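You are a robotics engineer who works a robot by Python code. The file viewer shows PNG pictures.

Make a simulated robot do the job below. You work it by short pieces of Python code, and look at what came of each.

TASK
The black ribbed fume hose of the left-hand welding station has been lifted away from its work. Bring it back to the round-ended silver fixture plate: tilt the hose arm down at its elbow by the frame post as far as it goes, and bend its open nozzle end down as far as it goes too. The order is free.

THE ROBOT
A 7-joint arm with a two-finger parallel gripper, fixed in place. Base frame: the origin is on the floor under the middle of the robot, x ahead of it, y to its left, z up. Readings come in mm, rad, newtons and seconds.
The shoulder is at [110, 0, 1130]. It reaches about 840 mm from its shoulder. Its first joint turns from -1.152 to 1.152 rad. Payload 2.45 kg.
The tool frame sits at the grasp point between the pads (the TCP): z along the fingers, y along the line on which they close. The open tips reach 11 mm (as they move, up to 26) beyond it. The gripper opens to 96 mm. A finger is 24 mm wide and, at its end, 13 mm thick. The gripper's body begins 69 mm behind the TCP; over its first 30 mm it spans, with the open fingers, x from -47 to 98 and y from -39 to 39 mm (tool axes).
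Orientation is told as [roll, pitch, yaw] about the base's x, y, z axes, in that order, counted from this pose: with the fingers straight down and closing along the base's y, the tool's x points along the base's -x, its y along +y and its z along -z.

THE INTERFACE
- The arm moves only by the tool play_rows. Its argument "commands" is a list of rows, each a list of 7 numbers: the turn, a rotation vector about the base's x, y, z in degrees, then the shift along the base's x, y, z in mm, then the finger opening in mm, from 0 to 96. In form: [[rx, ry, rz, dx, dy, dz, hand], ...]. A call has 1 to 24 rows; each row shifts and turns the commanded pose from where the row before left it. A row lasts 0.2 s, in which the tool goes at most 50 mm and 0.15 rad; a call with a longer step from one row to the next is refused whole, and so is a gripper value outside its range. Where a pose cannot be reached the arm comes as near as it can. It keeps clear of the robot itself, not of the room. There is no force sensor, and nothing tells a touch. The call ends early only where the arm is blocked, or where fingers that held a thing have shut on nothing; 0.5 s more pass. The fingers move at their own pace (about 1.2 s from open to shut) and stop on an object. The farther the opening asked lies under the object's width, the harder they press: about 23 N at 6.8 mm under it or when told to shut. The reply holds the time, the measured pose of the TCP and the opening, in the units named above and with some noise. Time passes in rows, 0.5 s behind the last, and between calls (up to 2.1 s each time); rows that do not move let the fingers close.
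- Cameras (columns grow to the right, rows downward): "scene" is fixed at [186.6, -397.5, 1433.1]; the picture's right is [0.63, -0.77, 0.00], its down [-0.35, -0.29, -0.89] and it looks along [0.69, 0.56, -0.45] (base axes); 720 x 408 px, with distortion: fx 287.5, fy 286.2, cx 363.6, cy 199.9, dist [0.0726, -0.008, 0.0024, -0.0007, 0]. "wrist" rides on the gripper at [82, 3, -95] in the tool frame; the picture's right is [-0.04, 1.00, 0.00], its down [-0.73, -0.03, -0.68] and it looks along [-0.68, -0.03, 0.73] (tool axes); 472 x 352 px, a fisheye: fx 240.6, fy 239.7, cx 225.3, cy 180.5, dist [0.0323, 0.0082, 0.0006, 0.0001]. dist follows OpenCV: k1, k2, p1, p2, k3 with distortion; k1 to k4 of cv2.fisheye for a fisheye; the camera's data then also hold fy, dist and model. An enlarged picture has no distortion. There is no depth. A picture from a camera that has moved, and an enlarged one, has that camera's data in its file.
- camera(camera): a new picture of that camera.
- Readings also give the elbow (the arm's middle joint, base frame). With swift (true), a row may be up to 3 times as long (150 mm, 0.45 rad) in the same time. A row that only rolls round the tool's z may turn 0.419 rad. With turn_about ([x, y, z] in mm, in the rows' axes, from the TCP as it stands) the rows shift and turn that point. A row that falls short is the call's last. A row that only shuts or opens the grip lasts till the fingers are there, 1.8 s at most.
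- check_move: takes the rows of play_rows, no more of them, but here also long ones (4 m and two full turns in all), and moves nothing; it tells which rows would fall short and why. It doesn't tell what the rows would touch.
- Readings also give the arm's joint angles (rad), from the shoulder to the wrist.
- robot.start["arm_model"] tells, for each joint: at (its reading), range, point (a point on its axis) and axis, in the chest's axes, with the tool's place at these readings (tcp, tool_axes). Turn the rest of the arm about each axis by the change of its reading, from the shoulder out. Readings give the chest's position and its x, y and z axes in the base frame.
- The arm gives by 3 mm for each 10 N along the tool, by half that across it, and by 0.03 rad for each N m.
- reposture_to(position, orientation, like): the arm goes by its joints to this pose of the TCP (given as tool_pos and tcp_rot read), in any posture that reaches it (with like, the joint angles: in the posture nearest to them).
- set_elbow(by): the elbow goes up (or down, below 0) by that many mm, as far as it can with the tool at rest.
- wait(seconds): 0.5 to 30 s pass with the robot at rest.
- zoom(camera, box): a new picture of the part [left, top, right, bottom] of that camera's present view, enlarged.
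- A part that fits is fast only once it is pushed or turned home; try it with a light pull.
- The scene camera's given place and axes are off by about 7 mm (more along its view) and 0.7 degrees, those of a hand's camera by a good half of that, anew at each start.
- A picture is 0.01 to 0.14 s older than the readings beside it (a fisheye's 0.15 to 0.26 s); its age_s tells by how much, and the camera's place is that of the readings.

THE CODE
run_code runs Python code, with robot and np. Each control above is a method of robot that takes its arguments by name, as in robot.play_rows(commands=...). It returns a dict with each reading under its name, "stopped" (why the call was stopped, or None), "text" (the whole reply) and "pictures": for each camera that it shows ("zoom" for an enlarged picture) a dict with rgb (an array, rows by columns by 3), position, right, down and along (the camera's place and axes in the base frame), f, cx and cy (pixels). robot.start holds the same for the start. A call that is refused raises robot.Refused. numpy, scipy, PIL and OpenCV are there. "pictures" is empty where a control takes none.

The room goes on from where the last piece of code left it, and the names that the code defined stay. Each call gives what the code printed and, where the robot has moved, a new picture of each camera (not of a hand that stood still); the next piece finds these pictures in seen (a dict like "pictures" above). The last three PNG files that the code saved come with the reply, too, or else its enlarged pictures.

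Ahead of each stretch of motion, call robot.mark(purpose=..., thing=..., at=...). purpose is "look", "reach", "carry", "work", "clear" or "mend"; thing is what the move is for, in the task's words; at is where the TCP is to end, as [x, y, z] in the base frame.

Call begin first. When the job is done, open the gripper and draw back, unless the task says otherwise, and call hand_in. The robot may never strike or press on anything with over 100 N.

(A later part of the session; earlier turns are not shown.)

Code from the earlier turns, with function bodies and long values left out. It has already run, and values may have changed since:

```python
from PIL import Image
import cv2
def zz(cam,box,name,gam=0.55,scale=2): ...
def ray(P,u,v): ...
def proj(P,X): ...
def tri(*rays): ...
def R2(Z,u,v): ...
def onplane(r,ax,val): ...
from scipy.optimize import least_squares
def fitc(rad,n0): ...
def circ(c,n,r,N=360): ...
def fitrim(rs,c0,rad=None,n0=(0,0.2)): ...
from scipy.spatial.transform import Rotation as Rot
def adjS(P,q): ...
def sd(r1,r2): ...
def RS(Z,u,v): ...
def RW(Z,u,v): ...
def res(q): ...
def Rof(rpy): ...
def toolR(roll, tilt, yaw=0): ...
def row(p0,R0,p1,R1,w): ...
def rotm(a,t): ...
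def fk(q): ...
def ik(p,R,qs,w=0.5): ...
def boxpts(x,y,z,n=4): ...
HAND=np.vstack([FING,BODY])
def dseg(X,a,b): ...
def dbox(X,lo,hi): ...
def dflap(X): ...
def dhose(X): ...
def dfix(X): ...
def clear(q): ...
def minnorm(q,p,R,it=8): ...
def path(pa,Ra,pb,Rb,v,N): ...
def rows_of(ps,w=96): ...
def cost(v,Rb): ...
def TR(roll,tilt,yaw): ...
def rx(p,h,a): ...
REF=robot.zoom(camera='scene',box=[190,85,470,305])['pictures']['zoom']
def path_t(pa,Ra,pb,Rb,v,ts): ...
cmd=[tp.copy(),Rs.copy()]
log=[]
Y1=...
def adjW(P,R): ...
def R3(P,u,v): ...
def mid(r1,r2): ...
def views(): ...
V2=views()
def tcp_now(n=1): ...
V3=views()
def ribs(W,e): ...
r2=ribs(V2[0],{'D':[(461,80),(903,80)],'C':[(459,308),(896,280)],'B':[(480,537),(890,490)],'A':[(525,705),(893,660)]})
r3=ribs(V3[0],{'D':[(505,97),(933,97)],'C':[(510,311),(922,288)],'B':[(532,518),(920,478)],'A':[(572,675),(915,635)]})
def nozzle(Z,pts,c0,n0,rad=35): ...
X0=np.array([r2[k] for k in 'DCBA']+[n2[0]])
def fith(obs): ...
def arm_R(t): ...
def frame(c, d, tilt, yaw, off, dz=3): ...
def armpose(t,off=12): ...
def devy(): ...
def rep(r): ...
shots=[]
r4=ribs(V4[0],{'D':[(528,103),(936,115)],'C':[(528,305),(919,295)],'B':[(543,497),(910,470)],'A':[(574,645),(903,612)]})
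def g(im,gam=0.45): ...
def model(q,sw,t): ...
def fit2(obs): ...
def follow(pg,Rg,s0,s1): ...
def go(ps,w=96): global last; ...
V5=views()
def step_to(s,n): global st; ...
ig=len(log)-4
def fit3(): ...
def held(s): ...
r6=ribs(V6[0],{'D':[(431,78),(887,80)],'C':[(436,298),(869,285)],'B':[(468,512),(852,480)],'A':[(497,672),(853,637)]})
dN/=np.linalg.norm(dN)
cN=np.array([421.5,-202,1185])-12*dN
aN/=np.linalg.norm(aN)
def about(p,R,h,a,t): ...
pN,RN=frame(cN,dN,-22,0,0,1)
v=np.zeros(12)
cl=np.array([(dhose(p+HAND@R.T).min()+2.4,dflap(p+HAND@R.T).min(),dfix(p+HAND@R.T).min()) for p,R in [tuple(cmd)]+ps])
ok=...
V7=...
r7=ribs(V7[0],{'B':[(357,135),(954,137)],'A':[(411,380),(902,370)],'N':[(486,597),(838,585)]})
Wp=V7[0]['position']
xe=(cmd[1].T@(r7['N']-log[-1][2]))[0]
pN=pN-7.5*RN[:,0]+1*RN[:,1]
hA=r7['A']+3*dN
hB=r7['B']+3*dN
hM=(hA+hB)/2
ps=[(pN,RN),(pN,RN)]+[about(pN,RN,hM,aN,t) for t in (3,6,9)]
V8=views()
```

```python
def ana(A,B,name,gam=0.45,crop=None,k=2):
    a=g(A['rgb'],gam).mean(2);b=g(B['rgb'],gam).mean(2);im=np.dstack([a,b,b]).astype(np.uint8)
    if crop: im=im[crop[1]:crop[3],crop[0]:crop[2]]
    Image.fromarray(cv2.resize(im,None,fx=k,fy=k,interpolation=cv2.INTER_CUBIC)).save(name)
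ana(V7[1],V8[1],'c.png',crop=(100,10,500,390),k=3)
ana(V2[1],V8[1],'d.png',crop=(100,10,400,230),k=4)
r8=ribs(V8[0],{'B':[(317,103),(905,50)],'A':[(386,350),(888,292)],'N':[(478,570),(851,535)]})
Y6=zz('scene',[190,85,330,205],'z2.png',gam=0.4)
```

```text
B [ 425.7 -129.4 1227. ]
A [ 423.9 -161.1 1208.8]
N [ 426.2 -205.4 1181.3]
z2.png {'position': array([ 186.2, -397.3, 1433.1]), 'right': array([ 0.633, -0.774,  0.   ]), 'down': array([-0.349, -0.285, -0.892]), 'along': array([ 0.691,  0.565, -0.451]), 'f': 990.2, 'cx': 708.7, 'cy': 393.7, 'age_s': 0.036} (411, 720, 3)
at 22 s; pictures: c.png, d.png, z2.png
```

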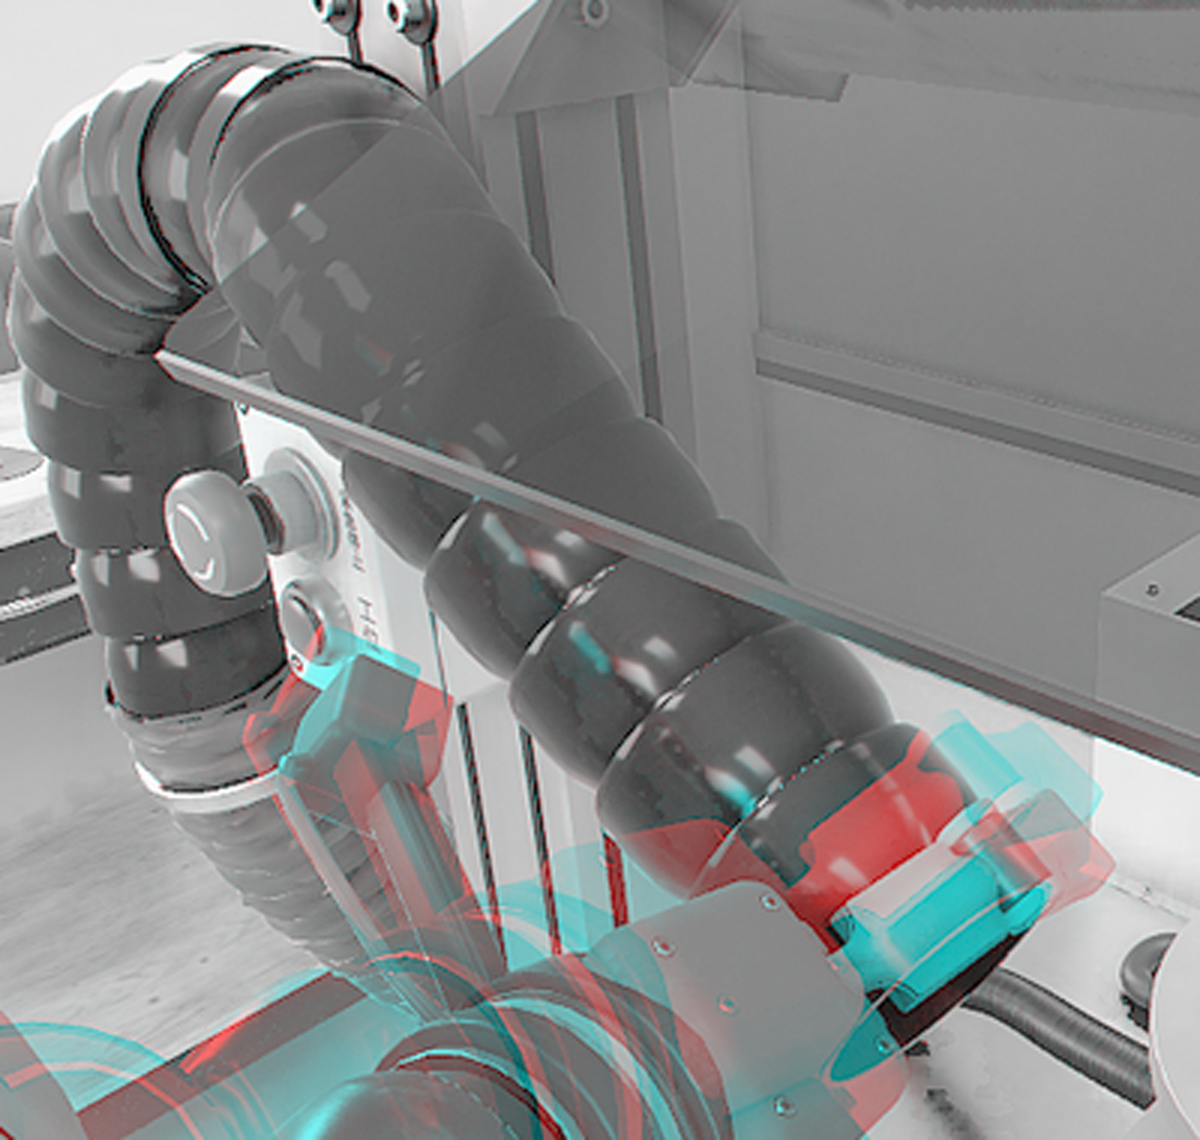

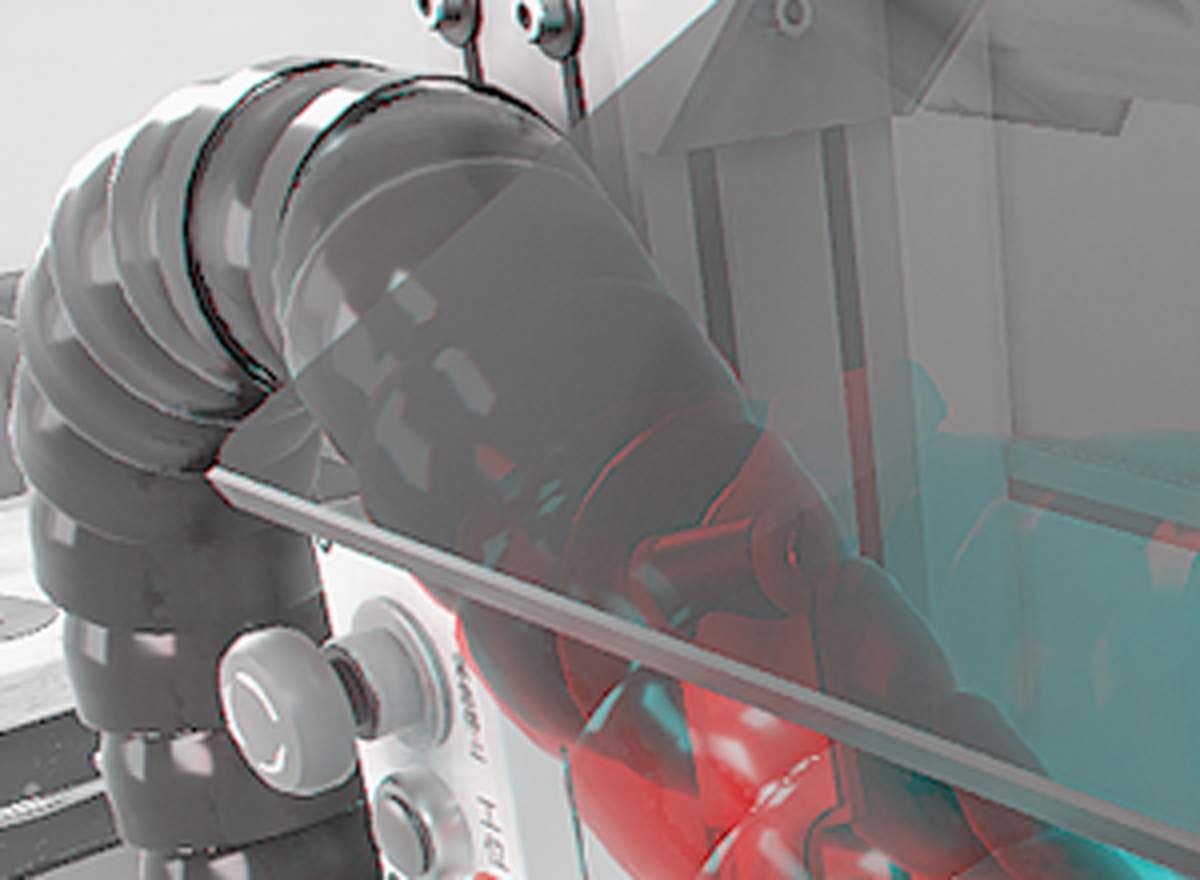

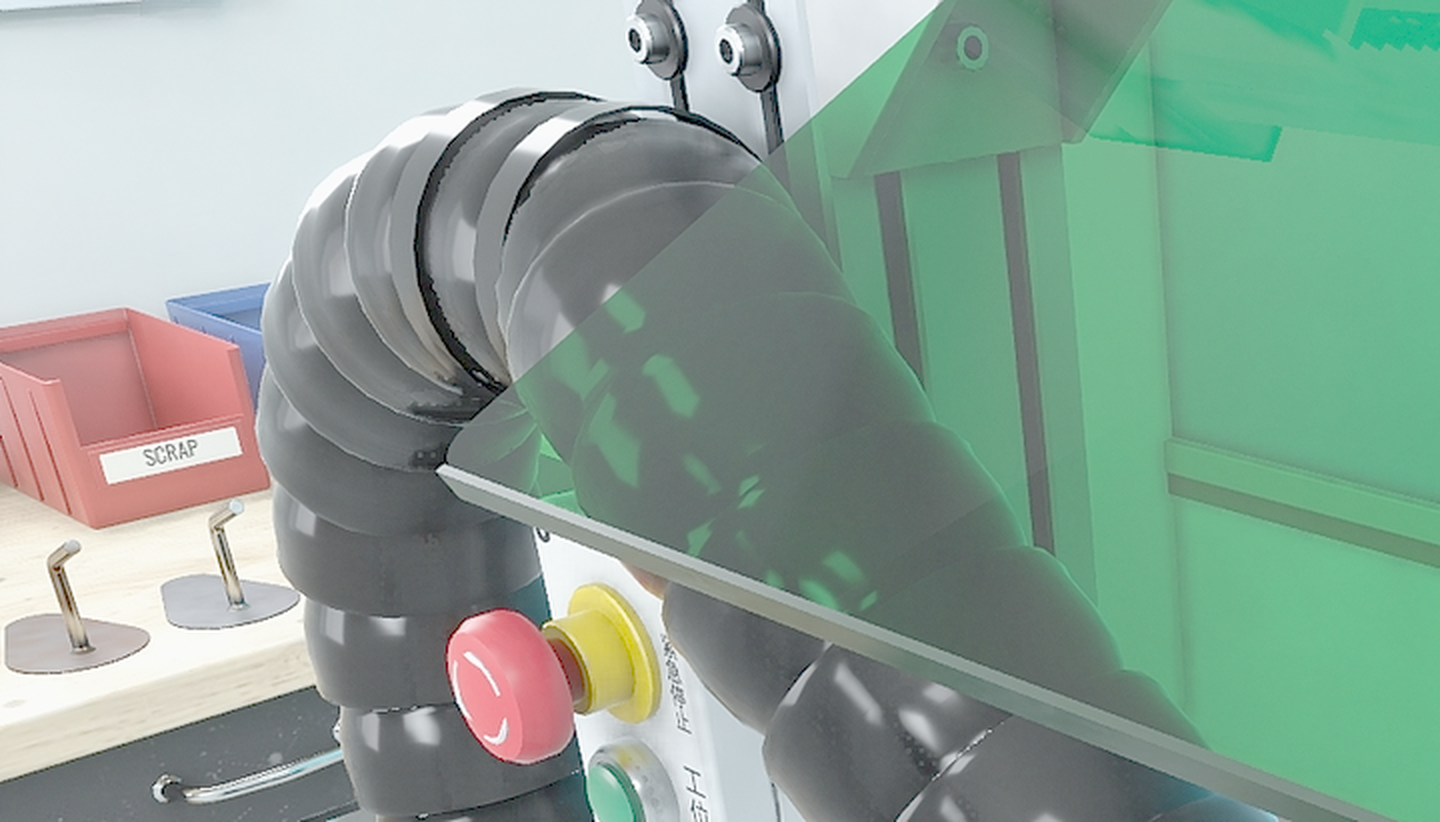

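```python
def model2(q,s1,s2):
    h1=q[:3];a1=np.array([q[3],q[4],1.]);a1/=np.linalg.norm(a1)
    h2=np.array([423,q[5],q[6]]);a2=np.array([1,q[7],q[8]]);a2/=np.linalg.norm(a2)
    Re=Rot.from_rotvec(a2*np.radians(s2));Rz=Rot.from_rotvec(a1*np.radians(s1))
    return (lambda X:Rz.apply(Re.apply(X-h2)+h2-h1)+h1),Rz*Re
for i,(s,V) in enumerate(shots): print(i,s)
r5=ribs(V5[0],{'D':[(433,75),(888,75)],'C':[(437,297),(871,285)],'B':[(467,510),(852,478)],'A':[(495,672),(851,635)]})
r5b=ribs(shots[6][1][0],{'D':[(433,77),(890,78)],'C':[(438,298),(872,285)],'B':[(468,512),(852,478)],'A':[(495,672),(852,636)]})
sets=[(r2,0),(r3,1),(r4,2),(r5,2),(r5b,3),(r6,4)]
def res(q):
    X=q[9:21].reshape(4,3);S=[(0,0),q[21:23],q[23:25],(0,q[25]),(0,q[26])]
    out=[(q[0]-433)/5,(q[1]-50)/15,(q[2]-1325)/10,(q[5]+40)/10,(q[6]-1290)/3,q[7]/0.2,q[8]/0.2]
    for rr,i in sets:
        f,R=model2(q,*S[i]);out+=list(((f(X)-np.array([rr[k] for k in 'DCBA']))*[0.6,1,1]).ravel())
    f,R=model2(q,*S[2]);f2,R2_=model2(q,*S[3])
    D=Rot.from_matrix(log[ig+3][3]@log[ig][3].T);out+=list((D.inv()*R2_*R.inv()).as_rotvec()/0.012)
    return out
s=least_squares(res,np.r_[433,50,1325,0,0,-40,1290,0,0,X0[:4].ravel(),2,12,10,28,40,42]);q4=s.x
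cov=np.linalg.inv(s.jac.T@s.jac);print(q4[:9],q4[21:],np.sqrt(np.diag(cov))[:9],np.abs(s.fun).max())
# sub-pixel shift of the ribs by the clamp against the start
def gr(Z): return g(Z['rgb'],0.5).mean(2).astype(np.float32)
ref=gr(V2[1]);tpl=ref[50:95,235:280]
for nm,Z in [('REF',REF),('Y1',Y1),('V3',V3[1])]+[(s_,V[1]) for s_,V in shots]+[('V7',V7[1]),('V8',V8[1])]:
    im=gr(Z);xs=[]
    for y in range(84,97):
        p=im[y,255:300];d=np.diff(cv2.GaussianBlur(p[None],(5,1),1)[0]);i=np.argmax(d[:35]>2.0);seg=np.maximum(d[max(i-1,0):i+4],0);xs.append(max(i-1,0)+(seg@np.arange(len(seg)))/max(seg.sum(),1e-6))
    print(nm,np.round(xs[:6],2))
```

```text
0 18
1 22
2 26
3 30
4 (4.5, 32)
5 (0, 36)
6 (0, 40)
7 e45
D [ 443.4  -73.7 1277. ]
C [ 449.  -107.4 1262. ]
B [ 457.2 -142.7 1247.7]
A [ 457.6 -175.2 1238.7]
D [ 422.6  -68.3 1271.6]
C [ 423.4  -98.5 1250.6]
B [ 426.1 -131.5 1229.6]
A [ 420.7 -160.9 1214.8]
[ 446.774   38.536 1322.239    0.058    0.091  -46.865 1287.807   -0.161
    0.042] [ 1.959 12.148 10.48  27.916 40.162 42.427] [2.55  9.142 9.941 0.058 0.201 1.662 0.871 0.169 0.046] 2.7547509729412356
REF [12.52 13.83 14.24 14.57 15.45 16.48]
Y1 [12.6  13.81 14.39 15.09 15.41 16.45]
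V3 [16.68 16.95 17.3  18.22 18.91 19.66]
18 [20.17 21.12 22.07 22.6  23.09 23.68]
22 [22.98 22.89 23.85 25.37 25.72 26.7 ]
26 [24.68 25.79 26.38 25.54 26.66 28.58]
30 [25.8  26.64 26.86 27.78 28.72 29.69]
(4.5, 32) [19.13 19.97 20.75 21.47 20.6  22.68]
(0, 36) [12.03 13.27 14.08 15.08 15.22 16.31]
(0, 40) [11.71 12.93 13.86 14.35 15.3  15.88]
e45 [11.7  13.22 14.03 15.21 15.25 15.58]
V7 [11.41 12.77 13.87 14.23 14.94 14.81]
V8 [11.41 12.89 14.22 14.91 15.24 15.49]
at 22 s; pictures: none, as the robot has not moved
```

```python
hK=np.array([437,45,1325.]);ex=np.array([1.,0,0])
ps=[]
for t,tw in [(-1,8),(-3,8),(-4.5,8)]:
    p,R_=about(pN,RN,hK,ex,t);p=p+2.5*R_[:,0];ps.append(about(p,R_,p,R_[:,2],tw))
robot.mark(purpose='work',thing='nozzle end of the fume hose',at=ps[-1][0].round().tolist())
r=go(ps,58)
V9=views();ana(V8[1],V9[1],'c.png',crop=(100,10,500,390),k=3)
```

```text
t 22.8 stopped None cmd [ 423.3 -206.  1207.7] dev tool [-3.2 -5.3  0.2] rot tool [ 0.029 -0.006 -0.039] w 71.9 [-0.185, -0.243, -1.152, 2.33, 1.335, 0.777, -0.017]
at 23 s; pictures: scene, wrist, w.png, z1.png, c.png
```

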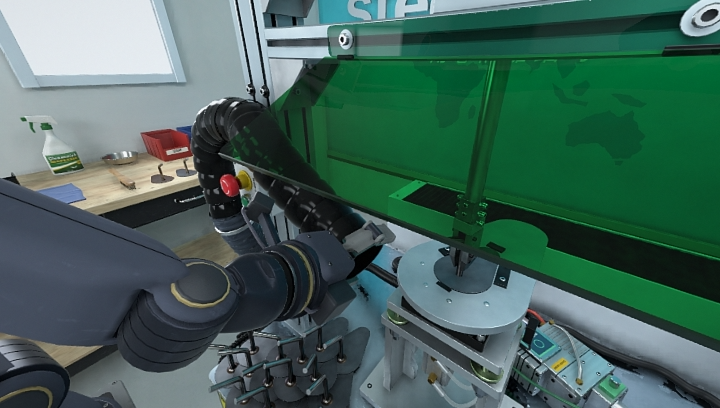

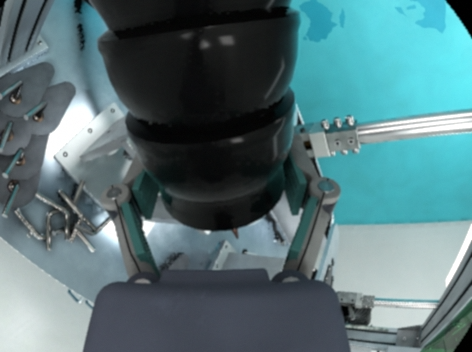

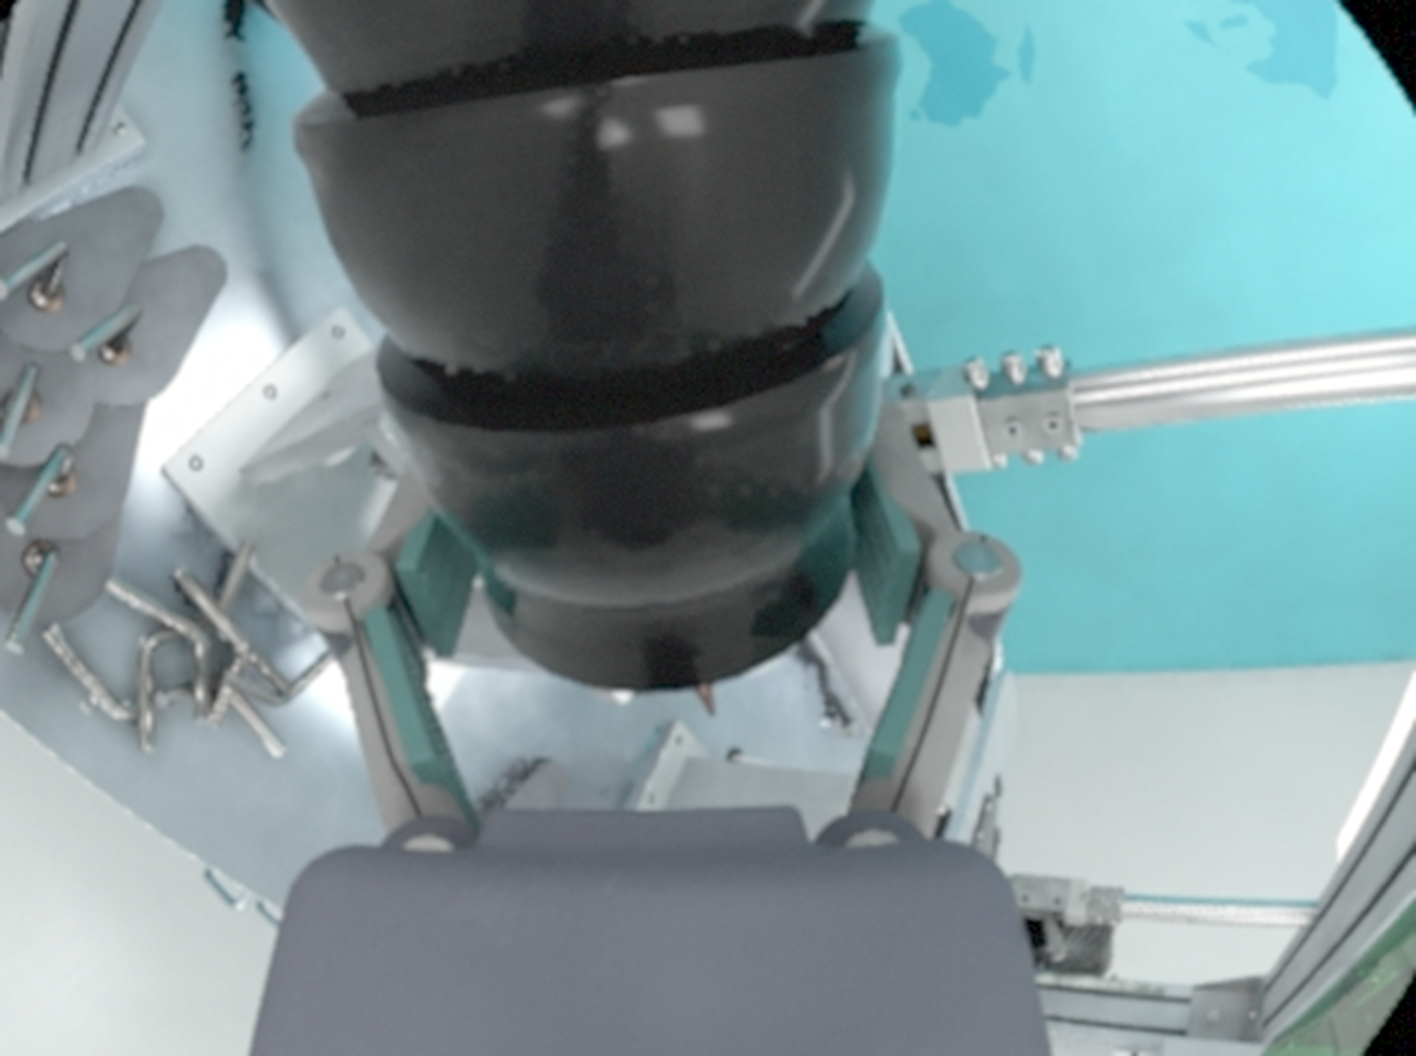

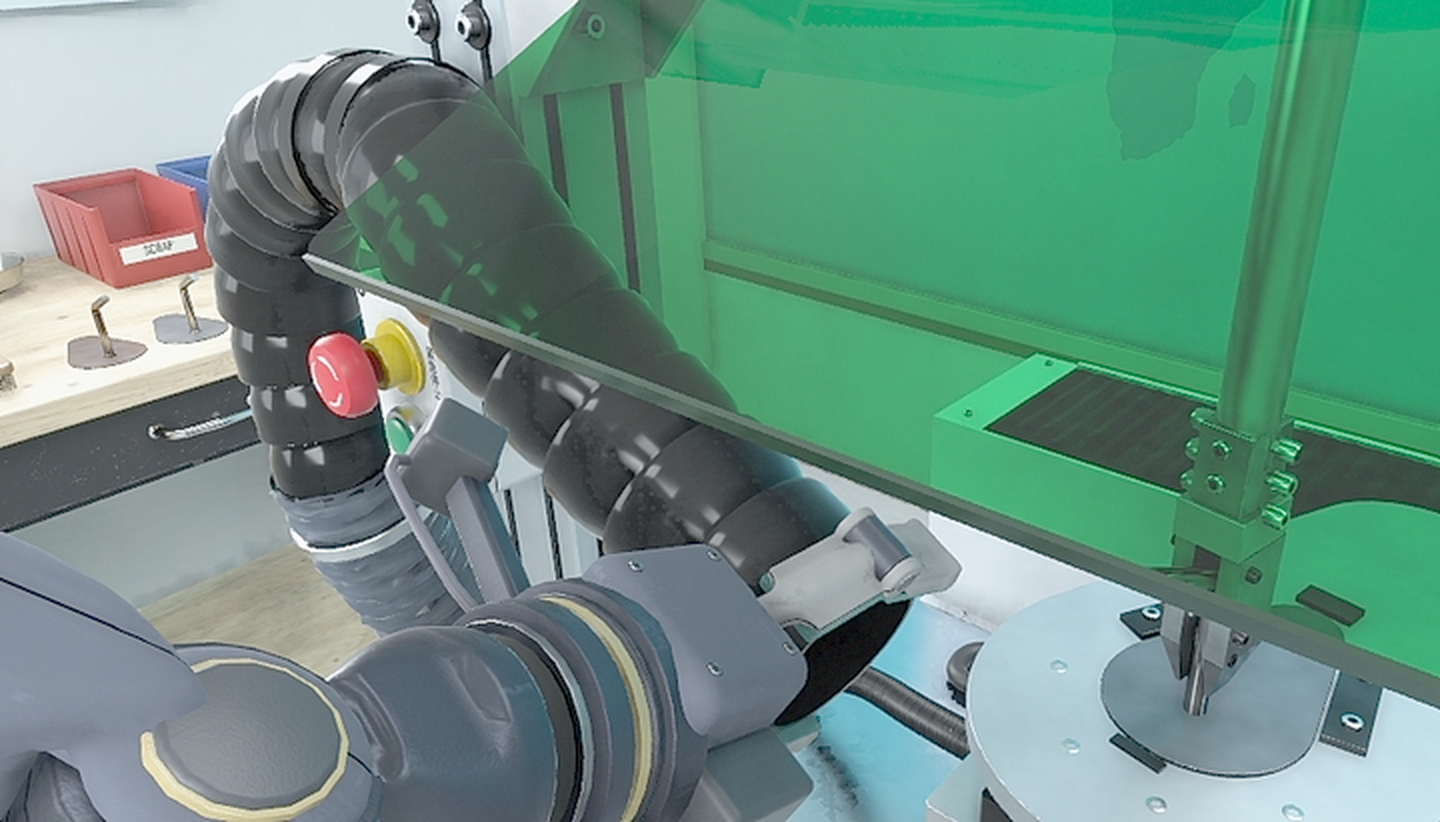

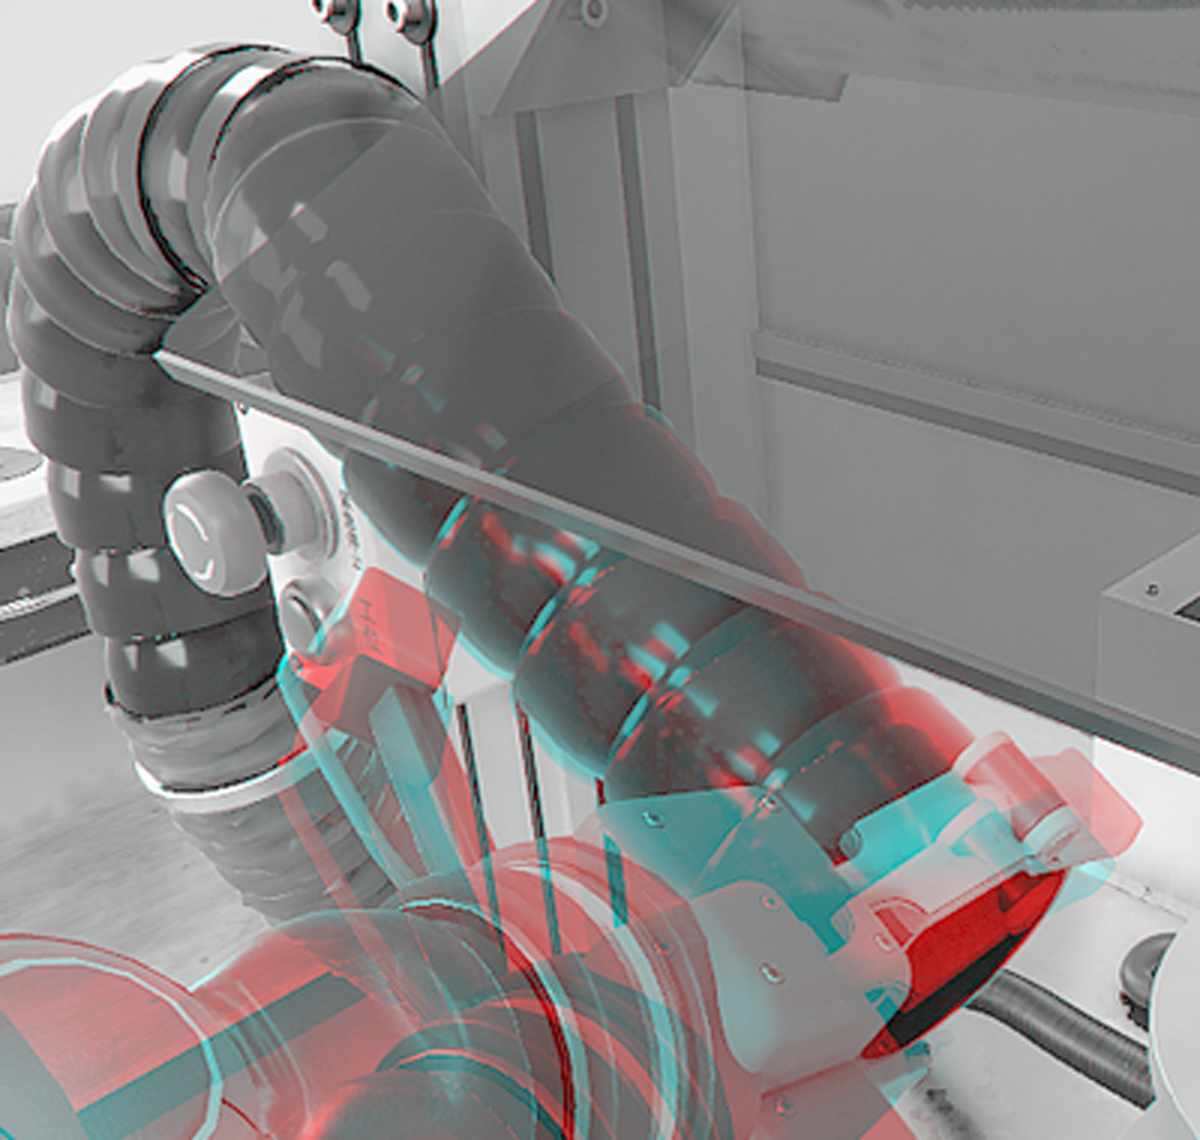

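```python
for i,(pc,Rc,p,R_,r) in enumerate(log):
    pf,Rf,_,_=fk(np.array(r['joint angles']))
    print(i,r['clock'],'read',(Rc.T@(p-pc)).round(1),'fk',(Rc.T@(pf-pc)).round(1),'world',(p-pc).round(1),Rot.from_matrix(Rc.T@R_).as_rotvec(),Rot.from_matrix(Rc.T@Rf).as_rotvec(),r['width'])
print((cmd[1].T@(tcp_now(1)[0]-cmd[0])).round(1))
V9b=views();ana(V9[1],V9b[1],'c.png',crop=(100,10,500,390),k=3)
r9=ribs(V9[0],{'B':[(295,130),(900,50)],'A':[(378,372),(884,292)],'N':[(478,580),(853,535)]})
```

```text
0 5.2 read [ 0.5  0.1 -0. ] fk [0.2 1.  0.2] world [-0.2  0.4 -0.1] [0.002 0.001 0.   ] [ 0.003  0.001 -0.001] 96.2
1 6.4 read [0.3 2.  2.6] fk [0.8 1.4 0.6] world [1.1 1.6 2.7] [-0.     0.     0.001] [ 0.002 -0.001  0.001] 96.2
2 8.1 read [ 0.4  1.6 -1.2] fk [-0.9  2.3 -0.7] world [-1.6 -0.2  1.2] [-0.005  0.003 -0.006] [-0.006  0.001 -0.006] 96.2
3 8.8 read [ 0.9  1.8 -1.7] fk [-0.4  1.4 -0.6] world [-2.2 -0.1  1.3] [-0.014 -0.003 -0.009] [-0.012 -0.001 -0.011] 96.2
4 9.5 read [-1.4  3.1 -0.8] fk [-0.6  1.6 -0.7] world [-0.6 -2.2  2.7] [-0.015 -0.009 -0.003] [-0.014 -0.008 -0.002] 96.2
5 10.3 read [ 0.3  2.1 -1.9] fk [-0.4  2.1 -0.8] world [-2.  -1.   1.7] [-0.012 -0.004  0.001] [-0.009 -0.003  0.   ] 96.2
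6 11.1 read [-0.5  2.4 -1.5] fk [-1.1  2.  -1.2] world [-1.2 -1.9  1.8] [-0.015 -0.004 -0.002] [-0.017 -0.004 -0.003] 96.2
7 13.9 read [0.6 2.1 0.9] fk [ 0.6  1.4 -0. ] world [1.  0.3 2.1] [-0.003  0.003 -0.001] [-0.003  0.003  0.   ] 69.9
8 14.8 read [1.3 2.1 2.8] fk [0.9 2.5 2.7] world [2.6 1.4 2.3] [-0.017  0.    -0.018] [-0.018  0.002 -0.018] 69.9
9 16.0 read [2.8 3.2 1.2] fk [2.4 3.2 1.4] world [0.9 1.3 4.1] [-0.032  0.002 -0.036] [-0.036  0.    -0.035] 69.9
10 16.6 read [2.9 3.1 2.2] fk [2.5 3.1 1.7] world [1.8 1.4 4.1] [-0.036  0.007 -0.034] [-0.037  0.005 -0.035] 70.2
11 17.3 read [ 1.   5.6 -1.1] fk [ 1.8  6.  -1.4] world [-0.6 -2.8  5.1] [-0.009  0.007 -0.038] [-0.011  0.006 -0.036] 70.3
12 19.7 read [ 0.4  2.1 -0.3] fk [ 0.4  2.5 -0.4] world [ 0.5 -0.6  2. ] [-0.001  0.002 -0.008] [-0.001  0.002 -0.006] 95.7
13 21.9 read [ 1.5  7.7 -2.1] fk [ 0.6  7.8 -3.5] world [ 0.9 -3.2  7.4] [-0.005  0.005 -0.046] [-0.007  0.005 -0.046] 71.4
14 22.8 read [-3.2 -5.3  0.2] fk [-3.1 -5.  -0. ] world [-2.1 -0.2 -5.8] [ 0.029 -0.006 -0.039] [ 0.031 -0.008 -0.04 ] 71.9
[-2.  -2.5  0.3]
B [ 425.8 -135.8 1236.5]
A [ 423.1 -168.9 1222. ]
N [ 422.7 -215.5 1200. ]
at 23 s; pictures: w.png, z1.png, c.png
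```

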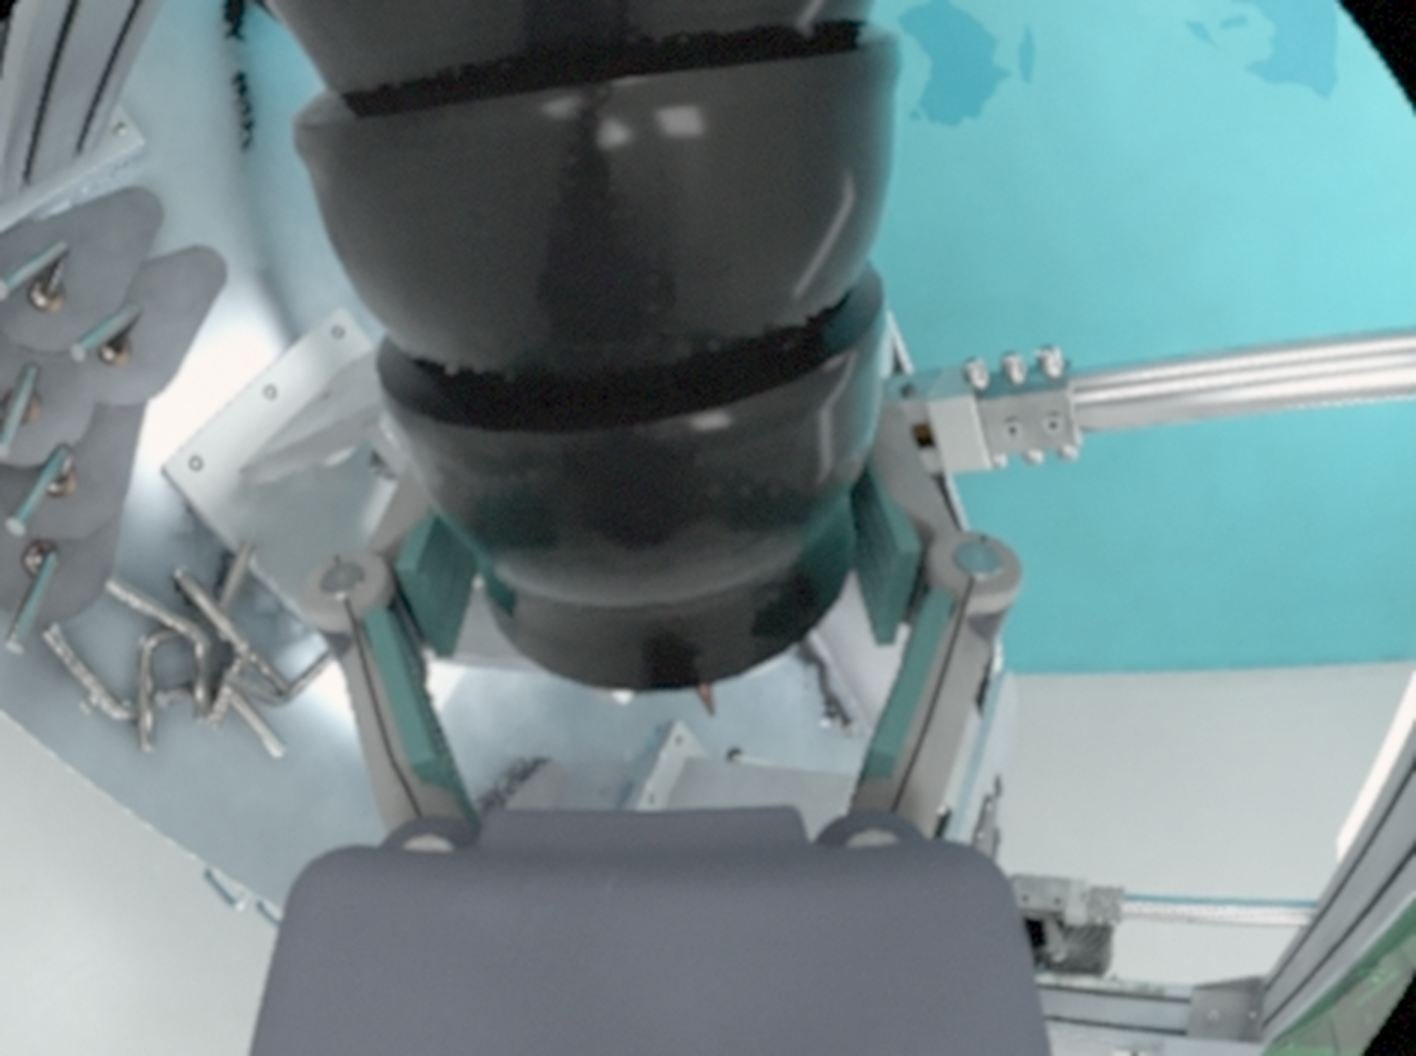

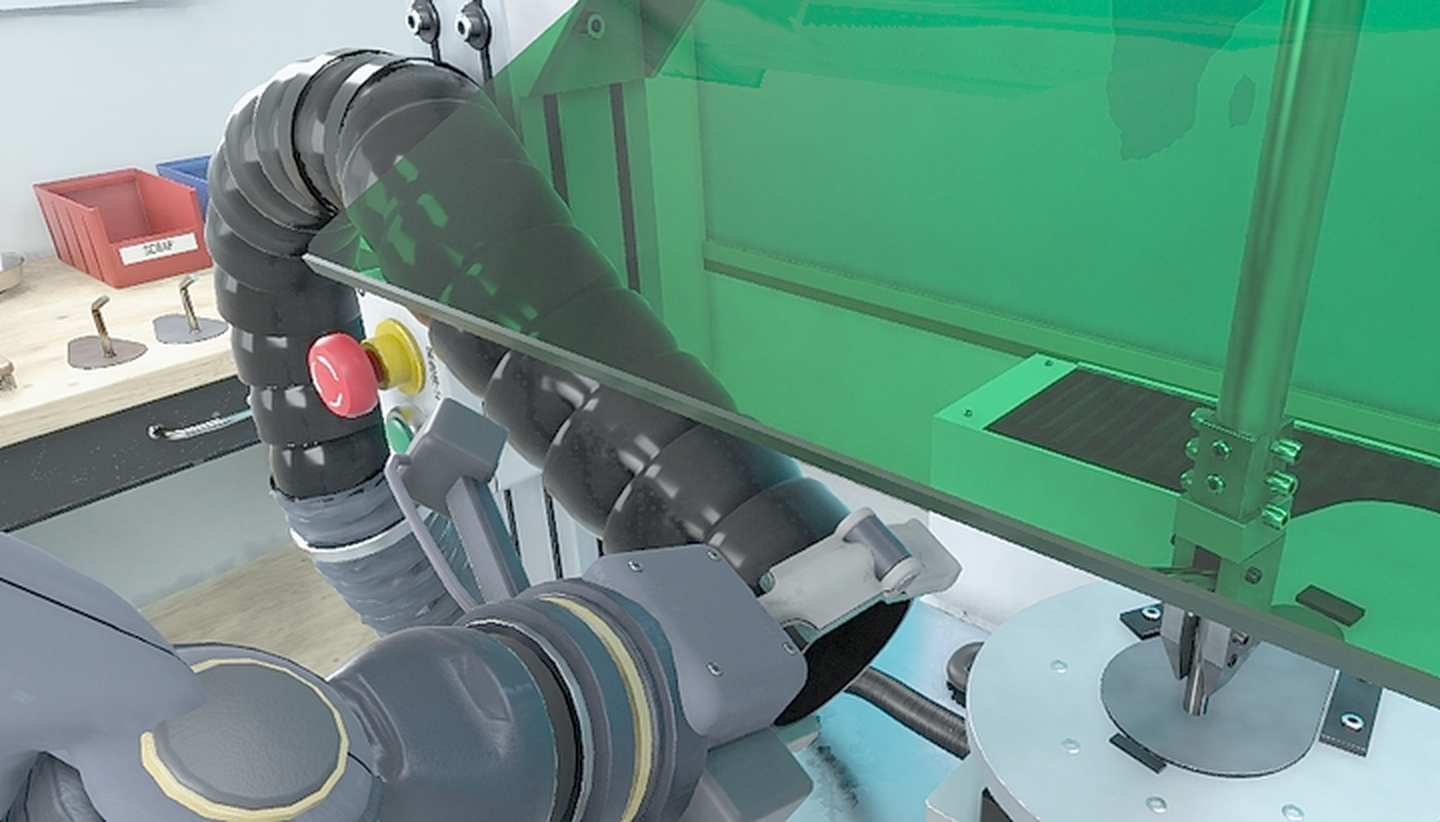

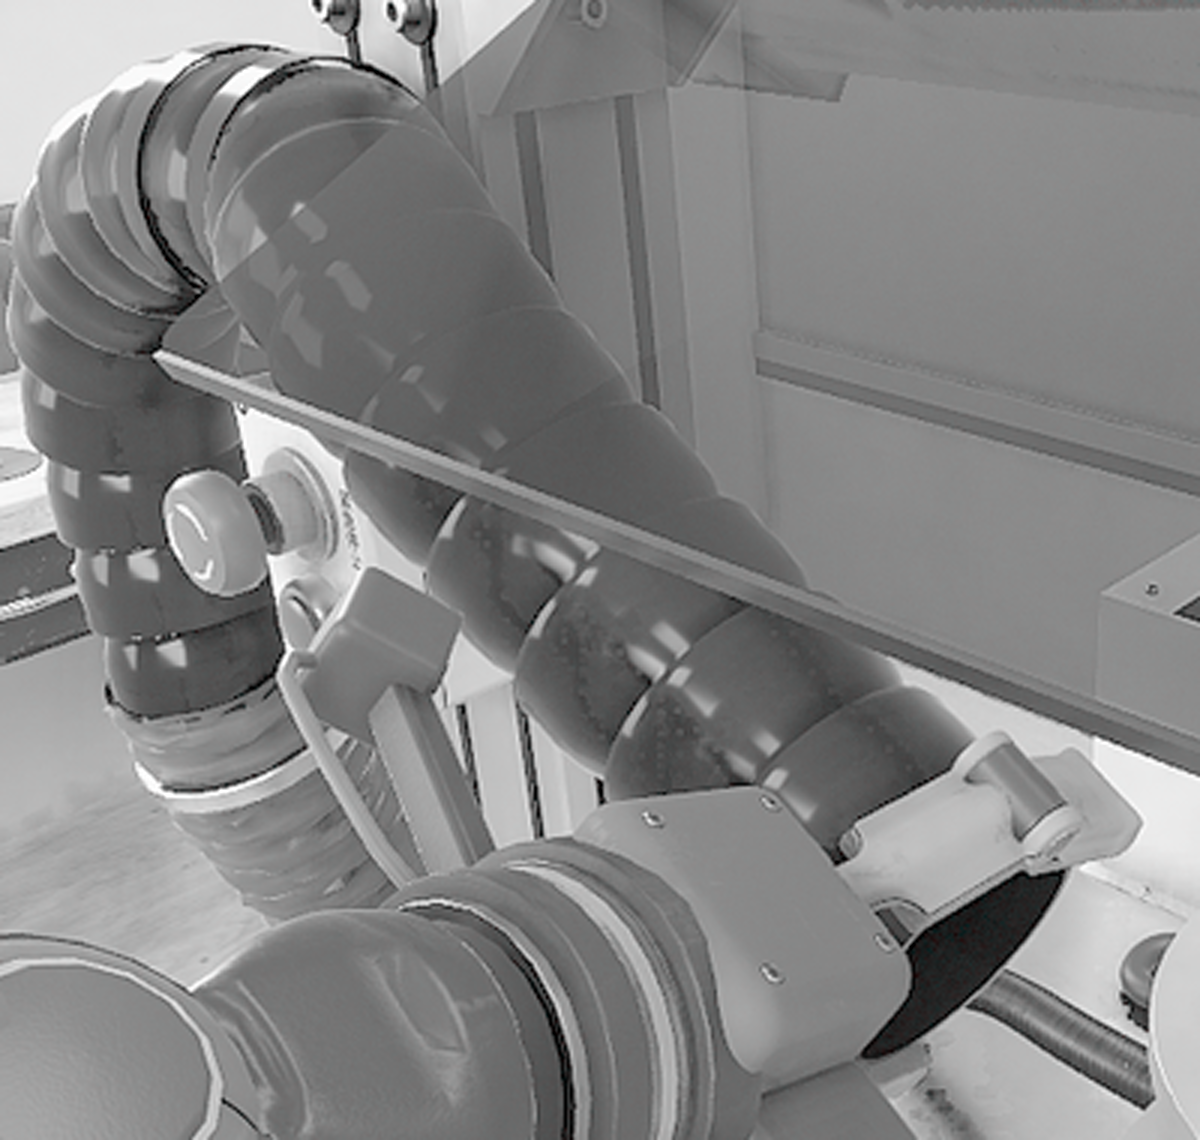

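```python
p_,R_=cmd[0].copy(),cmd[1].copy()
ps=[(p_+u*(2*R_[:,1]-3*R_[:,0]),about(p_,R_,p_,aN,-18*u)[1]) for u in (0.35,0.7,1)]
print([dflap(p+HAND@R.T).min().round() for p,R in ps])
robot.mark(purpose='work',thing='nozzle end of the fume hose',at=ps[-1][0].round().tolist())
if min(dflap(p+HAND@R.T).min() for p,R in ps)>8:
    r=go(ps,58)
    V10=views();ana(V9[1],V10[1],'c.png',crop=(100,10,500,390),k=3)
    print((cmd[1].T@(tcp_now(1)[0]-cmd[0])).round(1))
```

```text
[np.float64(16.0), np.float64(23.0), np.float64(29.0)]
t 23.8 stopped None cmd [ 423.6 -209.5 1207.9] dev tool [-2.1  0.8  0.3] rot tool [ 0.004 -0.001  0.05 ] w 72.6 [-0.124, -0.339, -0.983, 2.37, 1.377, 0.531, -0.197]
[-1.1  1.6 -0.8]
at 24 s; pictures: scene, wrist, w.png, z1.png, c.png
```

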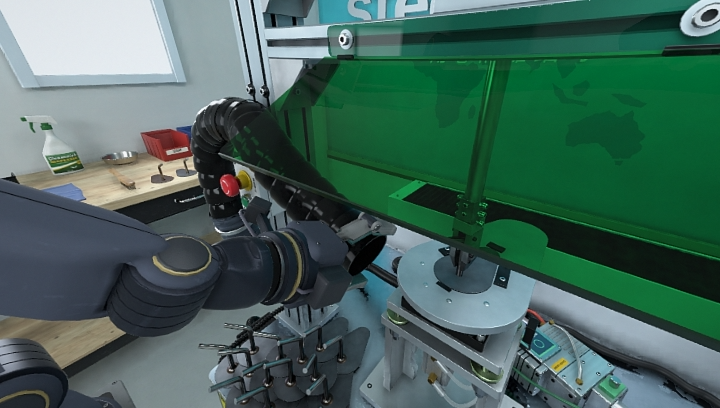

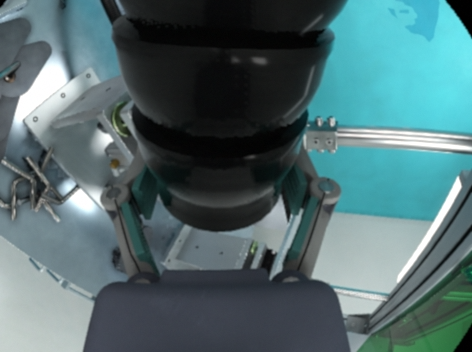

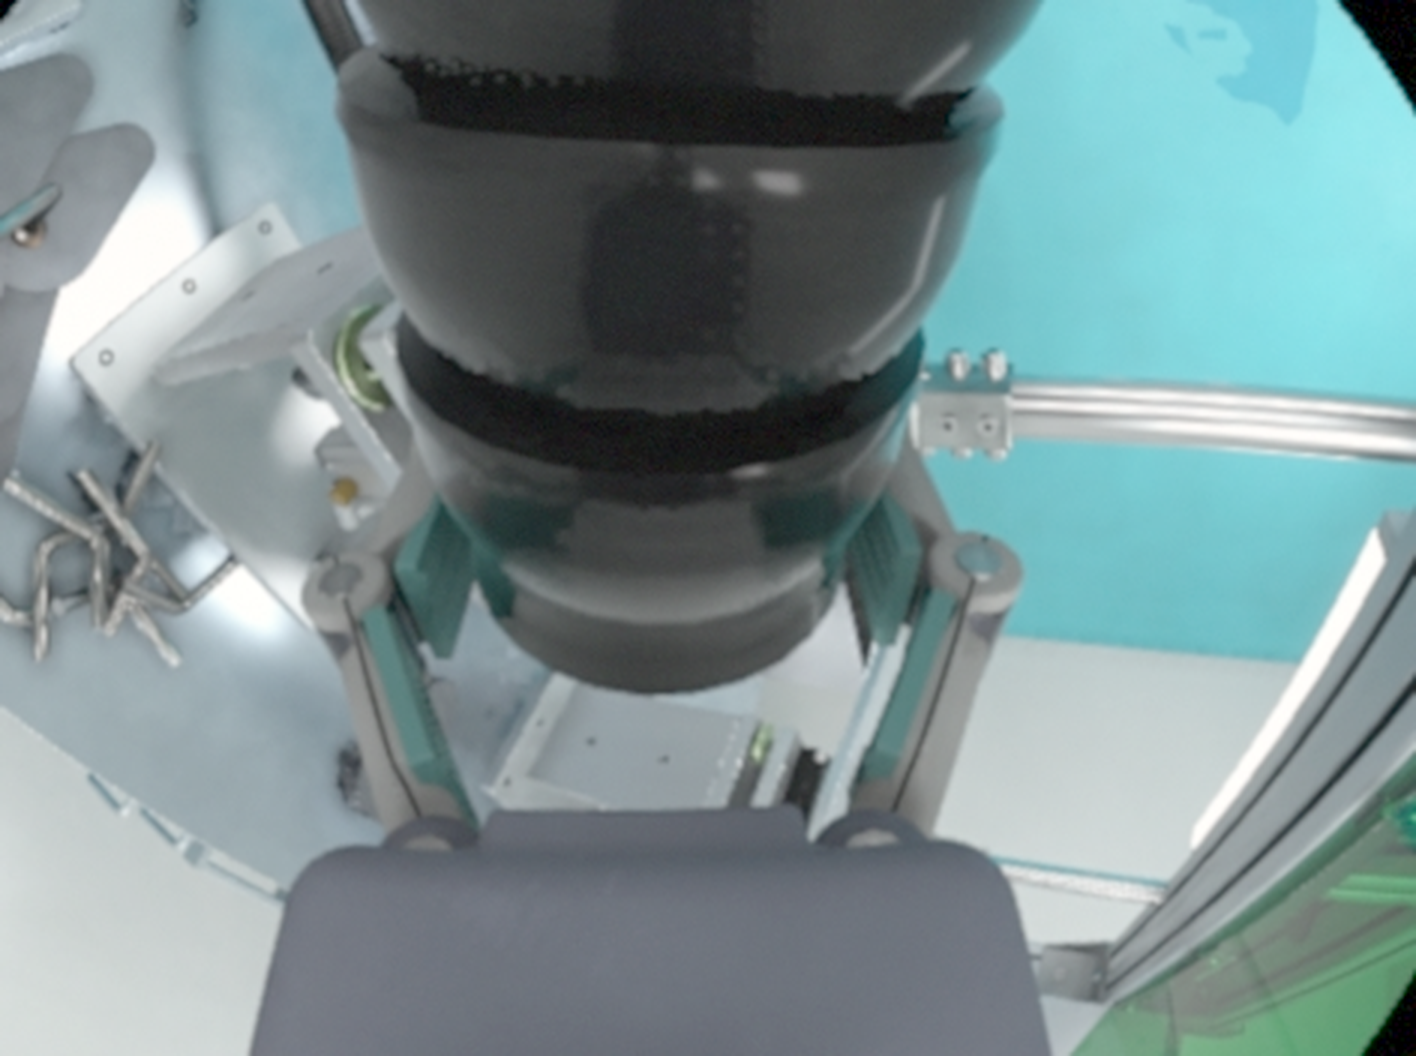

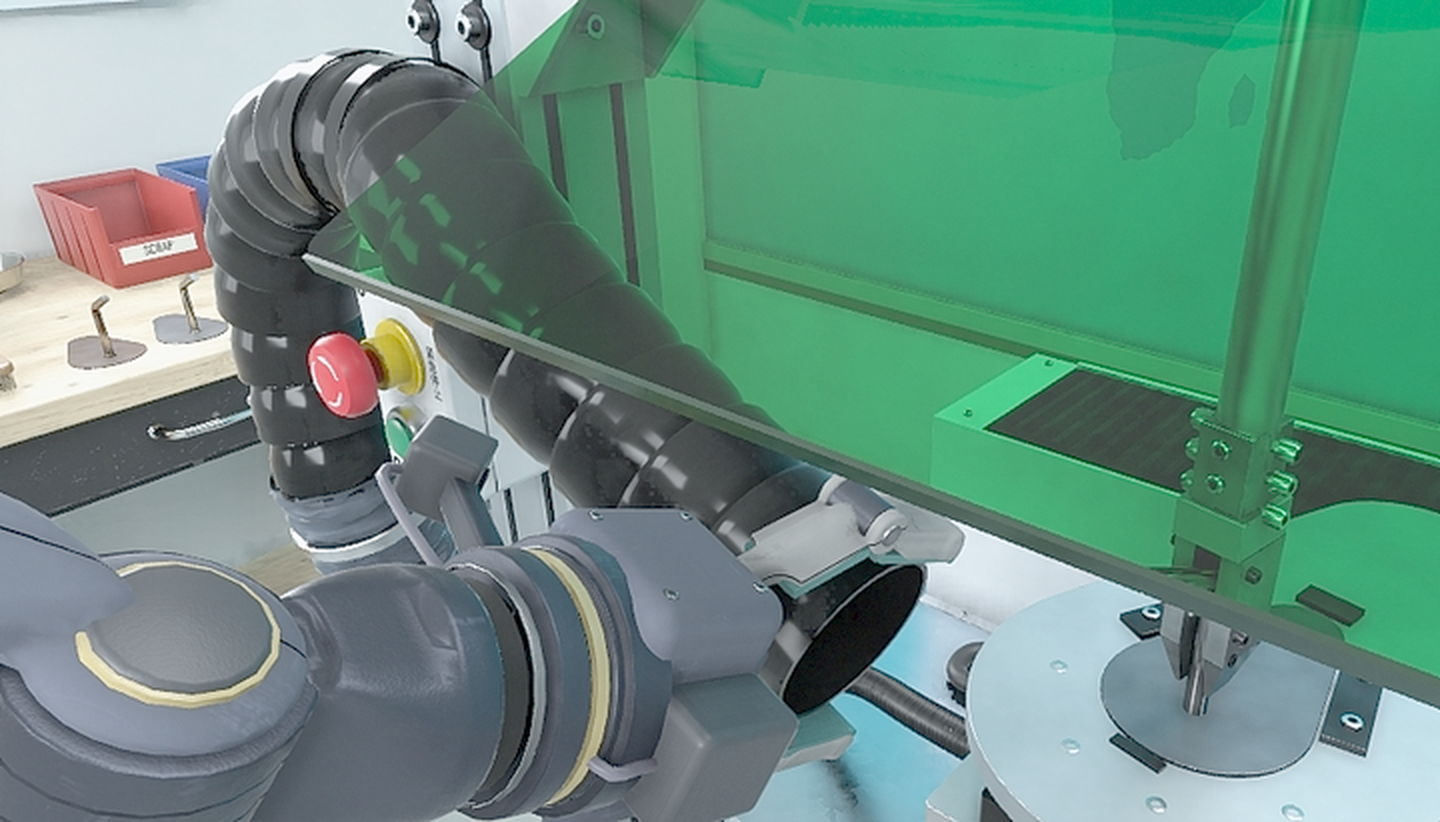

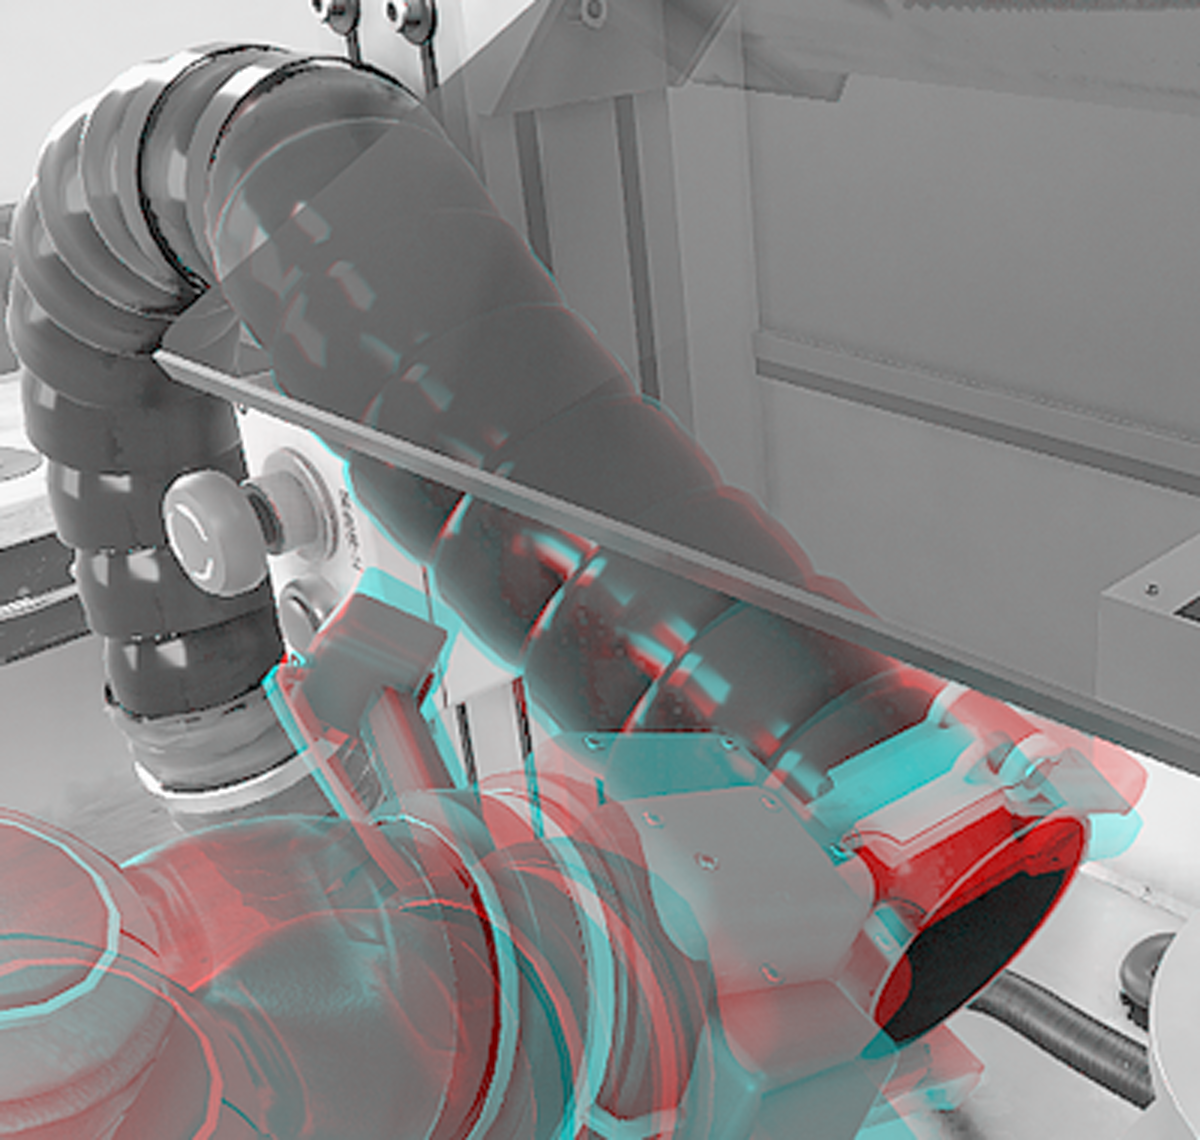

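```python
hE=np.array([423,-44,1288.])
ps=[]
for t,tw in [(-5.5,-2),(-2.5,0),(0,1),(1.6,2),(2.7,3),(3.3,4),(3.7,4.5)]:
    p,R_=about(pN,RN,hE,aN,t);ps.append(about(p,R_,p,aN,tw))
print(np.linalg.norm(ps[-1][0]-pN))
robot.mark(purpose='work',thing='fume hose arm and nozzle end',at=ps[-1][0].round().tolist())
r=go(ps,58)
V11=views();ana(V8[1],V11[1],'c.png',crop=(100,10,500,390),k=3)
print((cmd[1].T@(tcp_now(1)[0]-cmd[0])).round(1))
```

```text
11.831449124183907
t 25.4 stopped None cmd [ 423.9 -191.5 1177.7] dev tool [ 0.6 11.6 -2.7] rot tool [-0.021  0.004 -0.039] w 71.4 [-0.335, 0.017, -1.456, 2.381, 1.569, 1.147, -0.185]
[ 1.2 12.7 -2.3]
at 25 s; pictures: scene, wrist, w.png, z1.png, c.png
```

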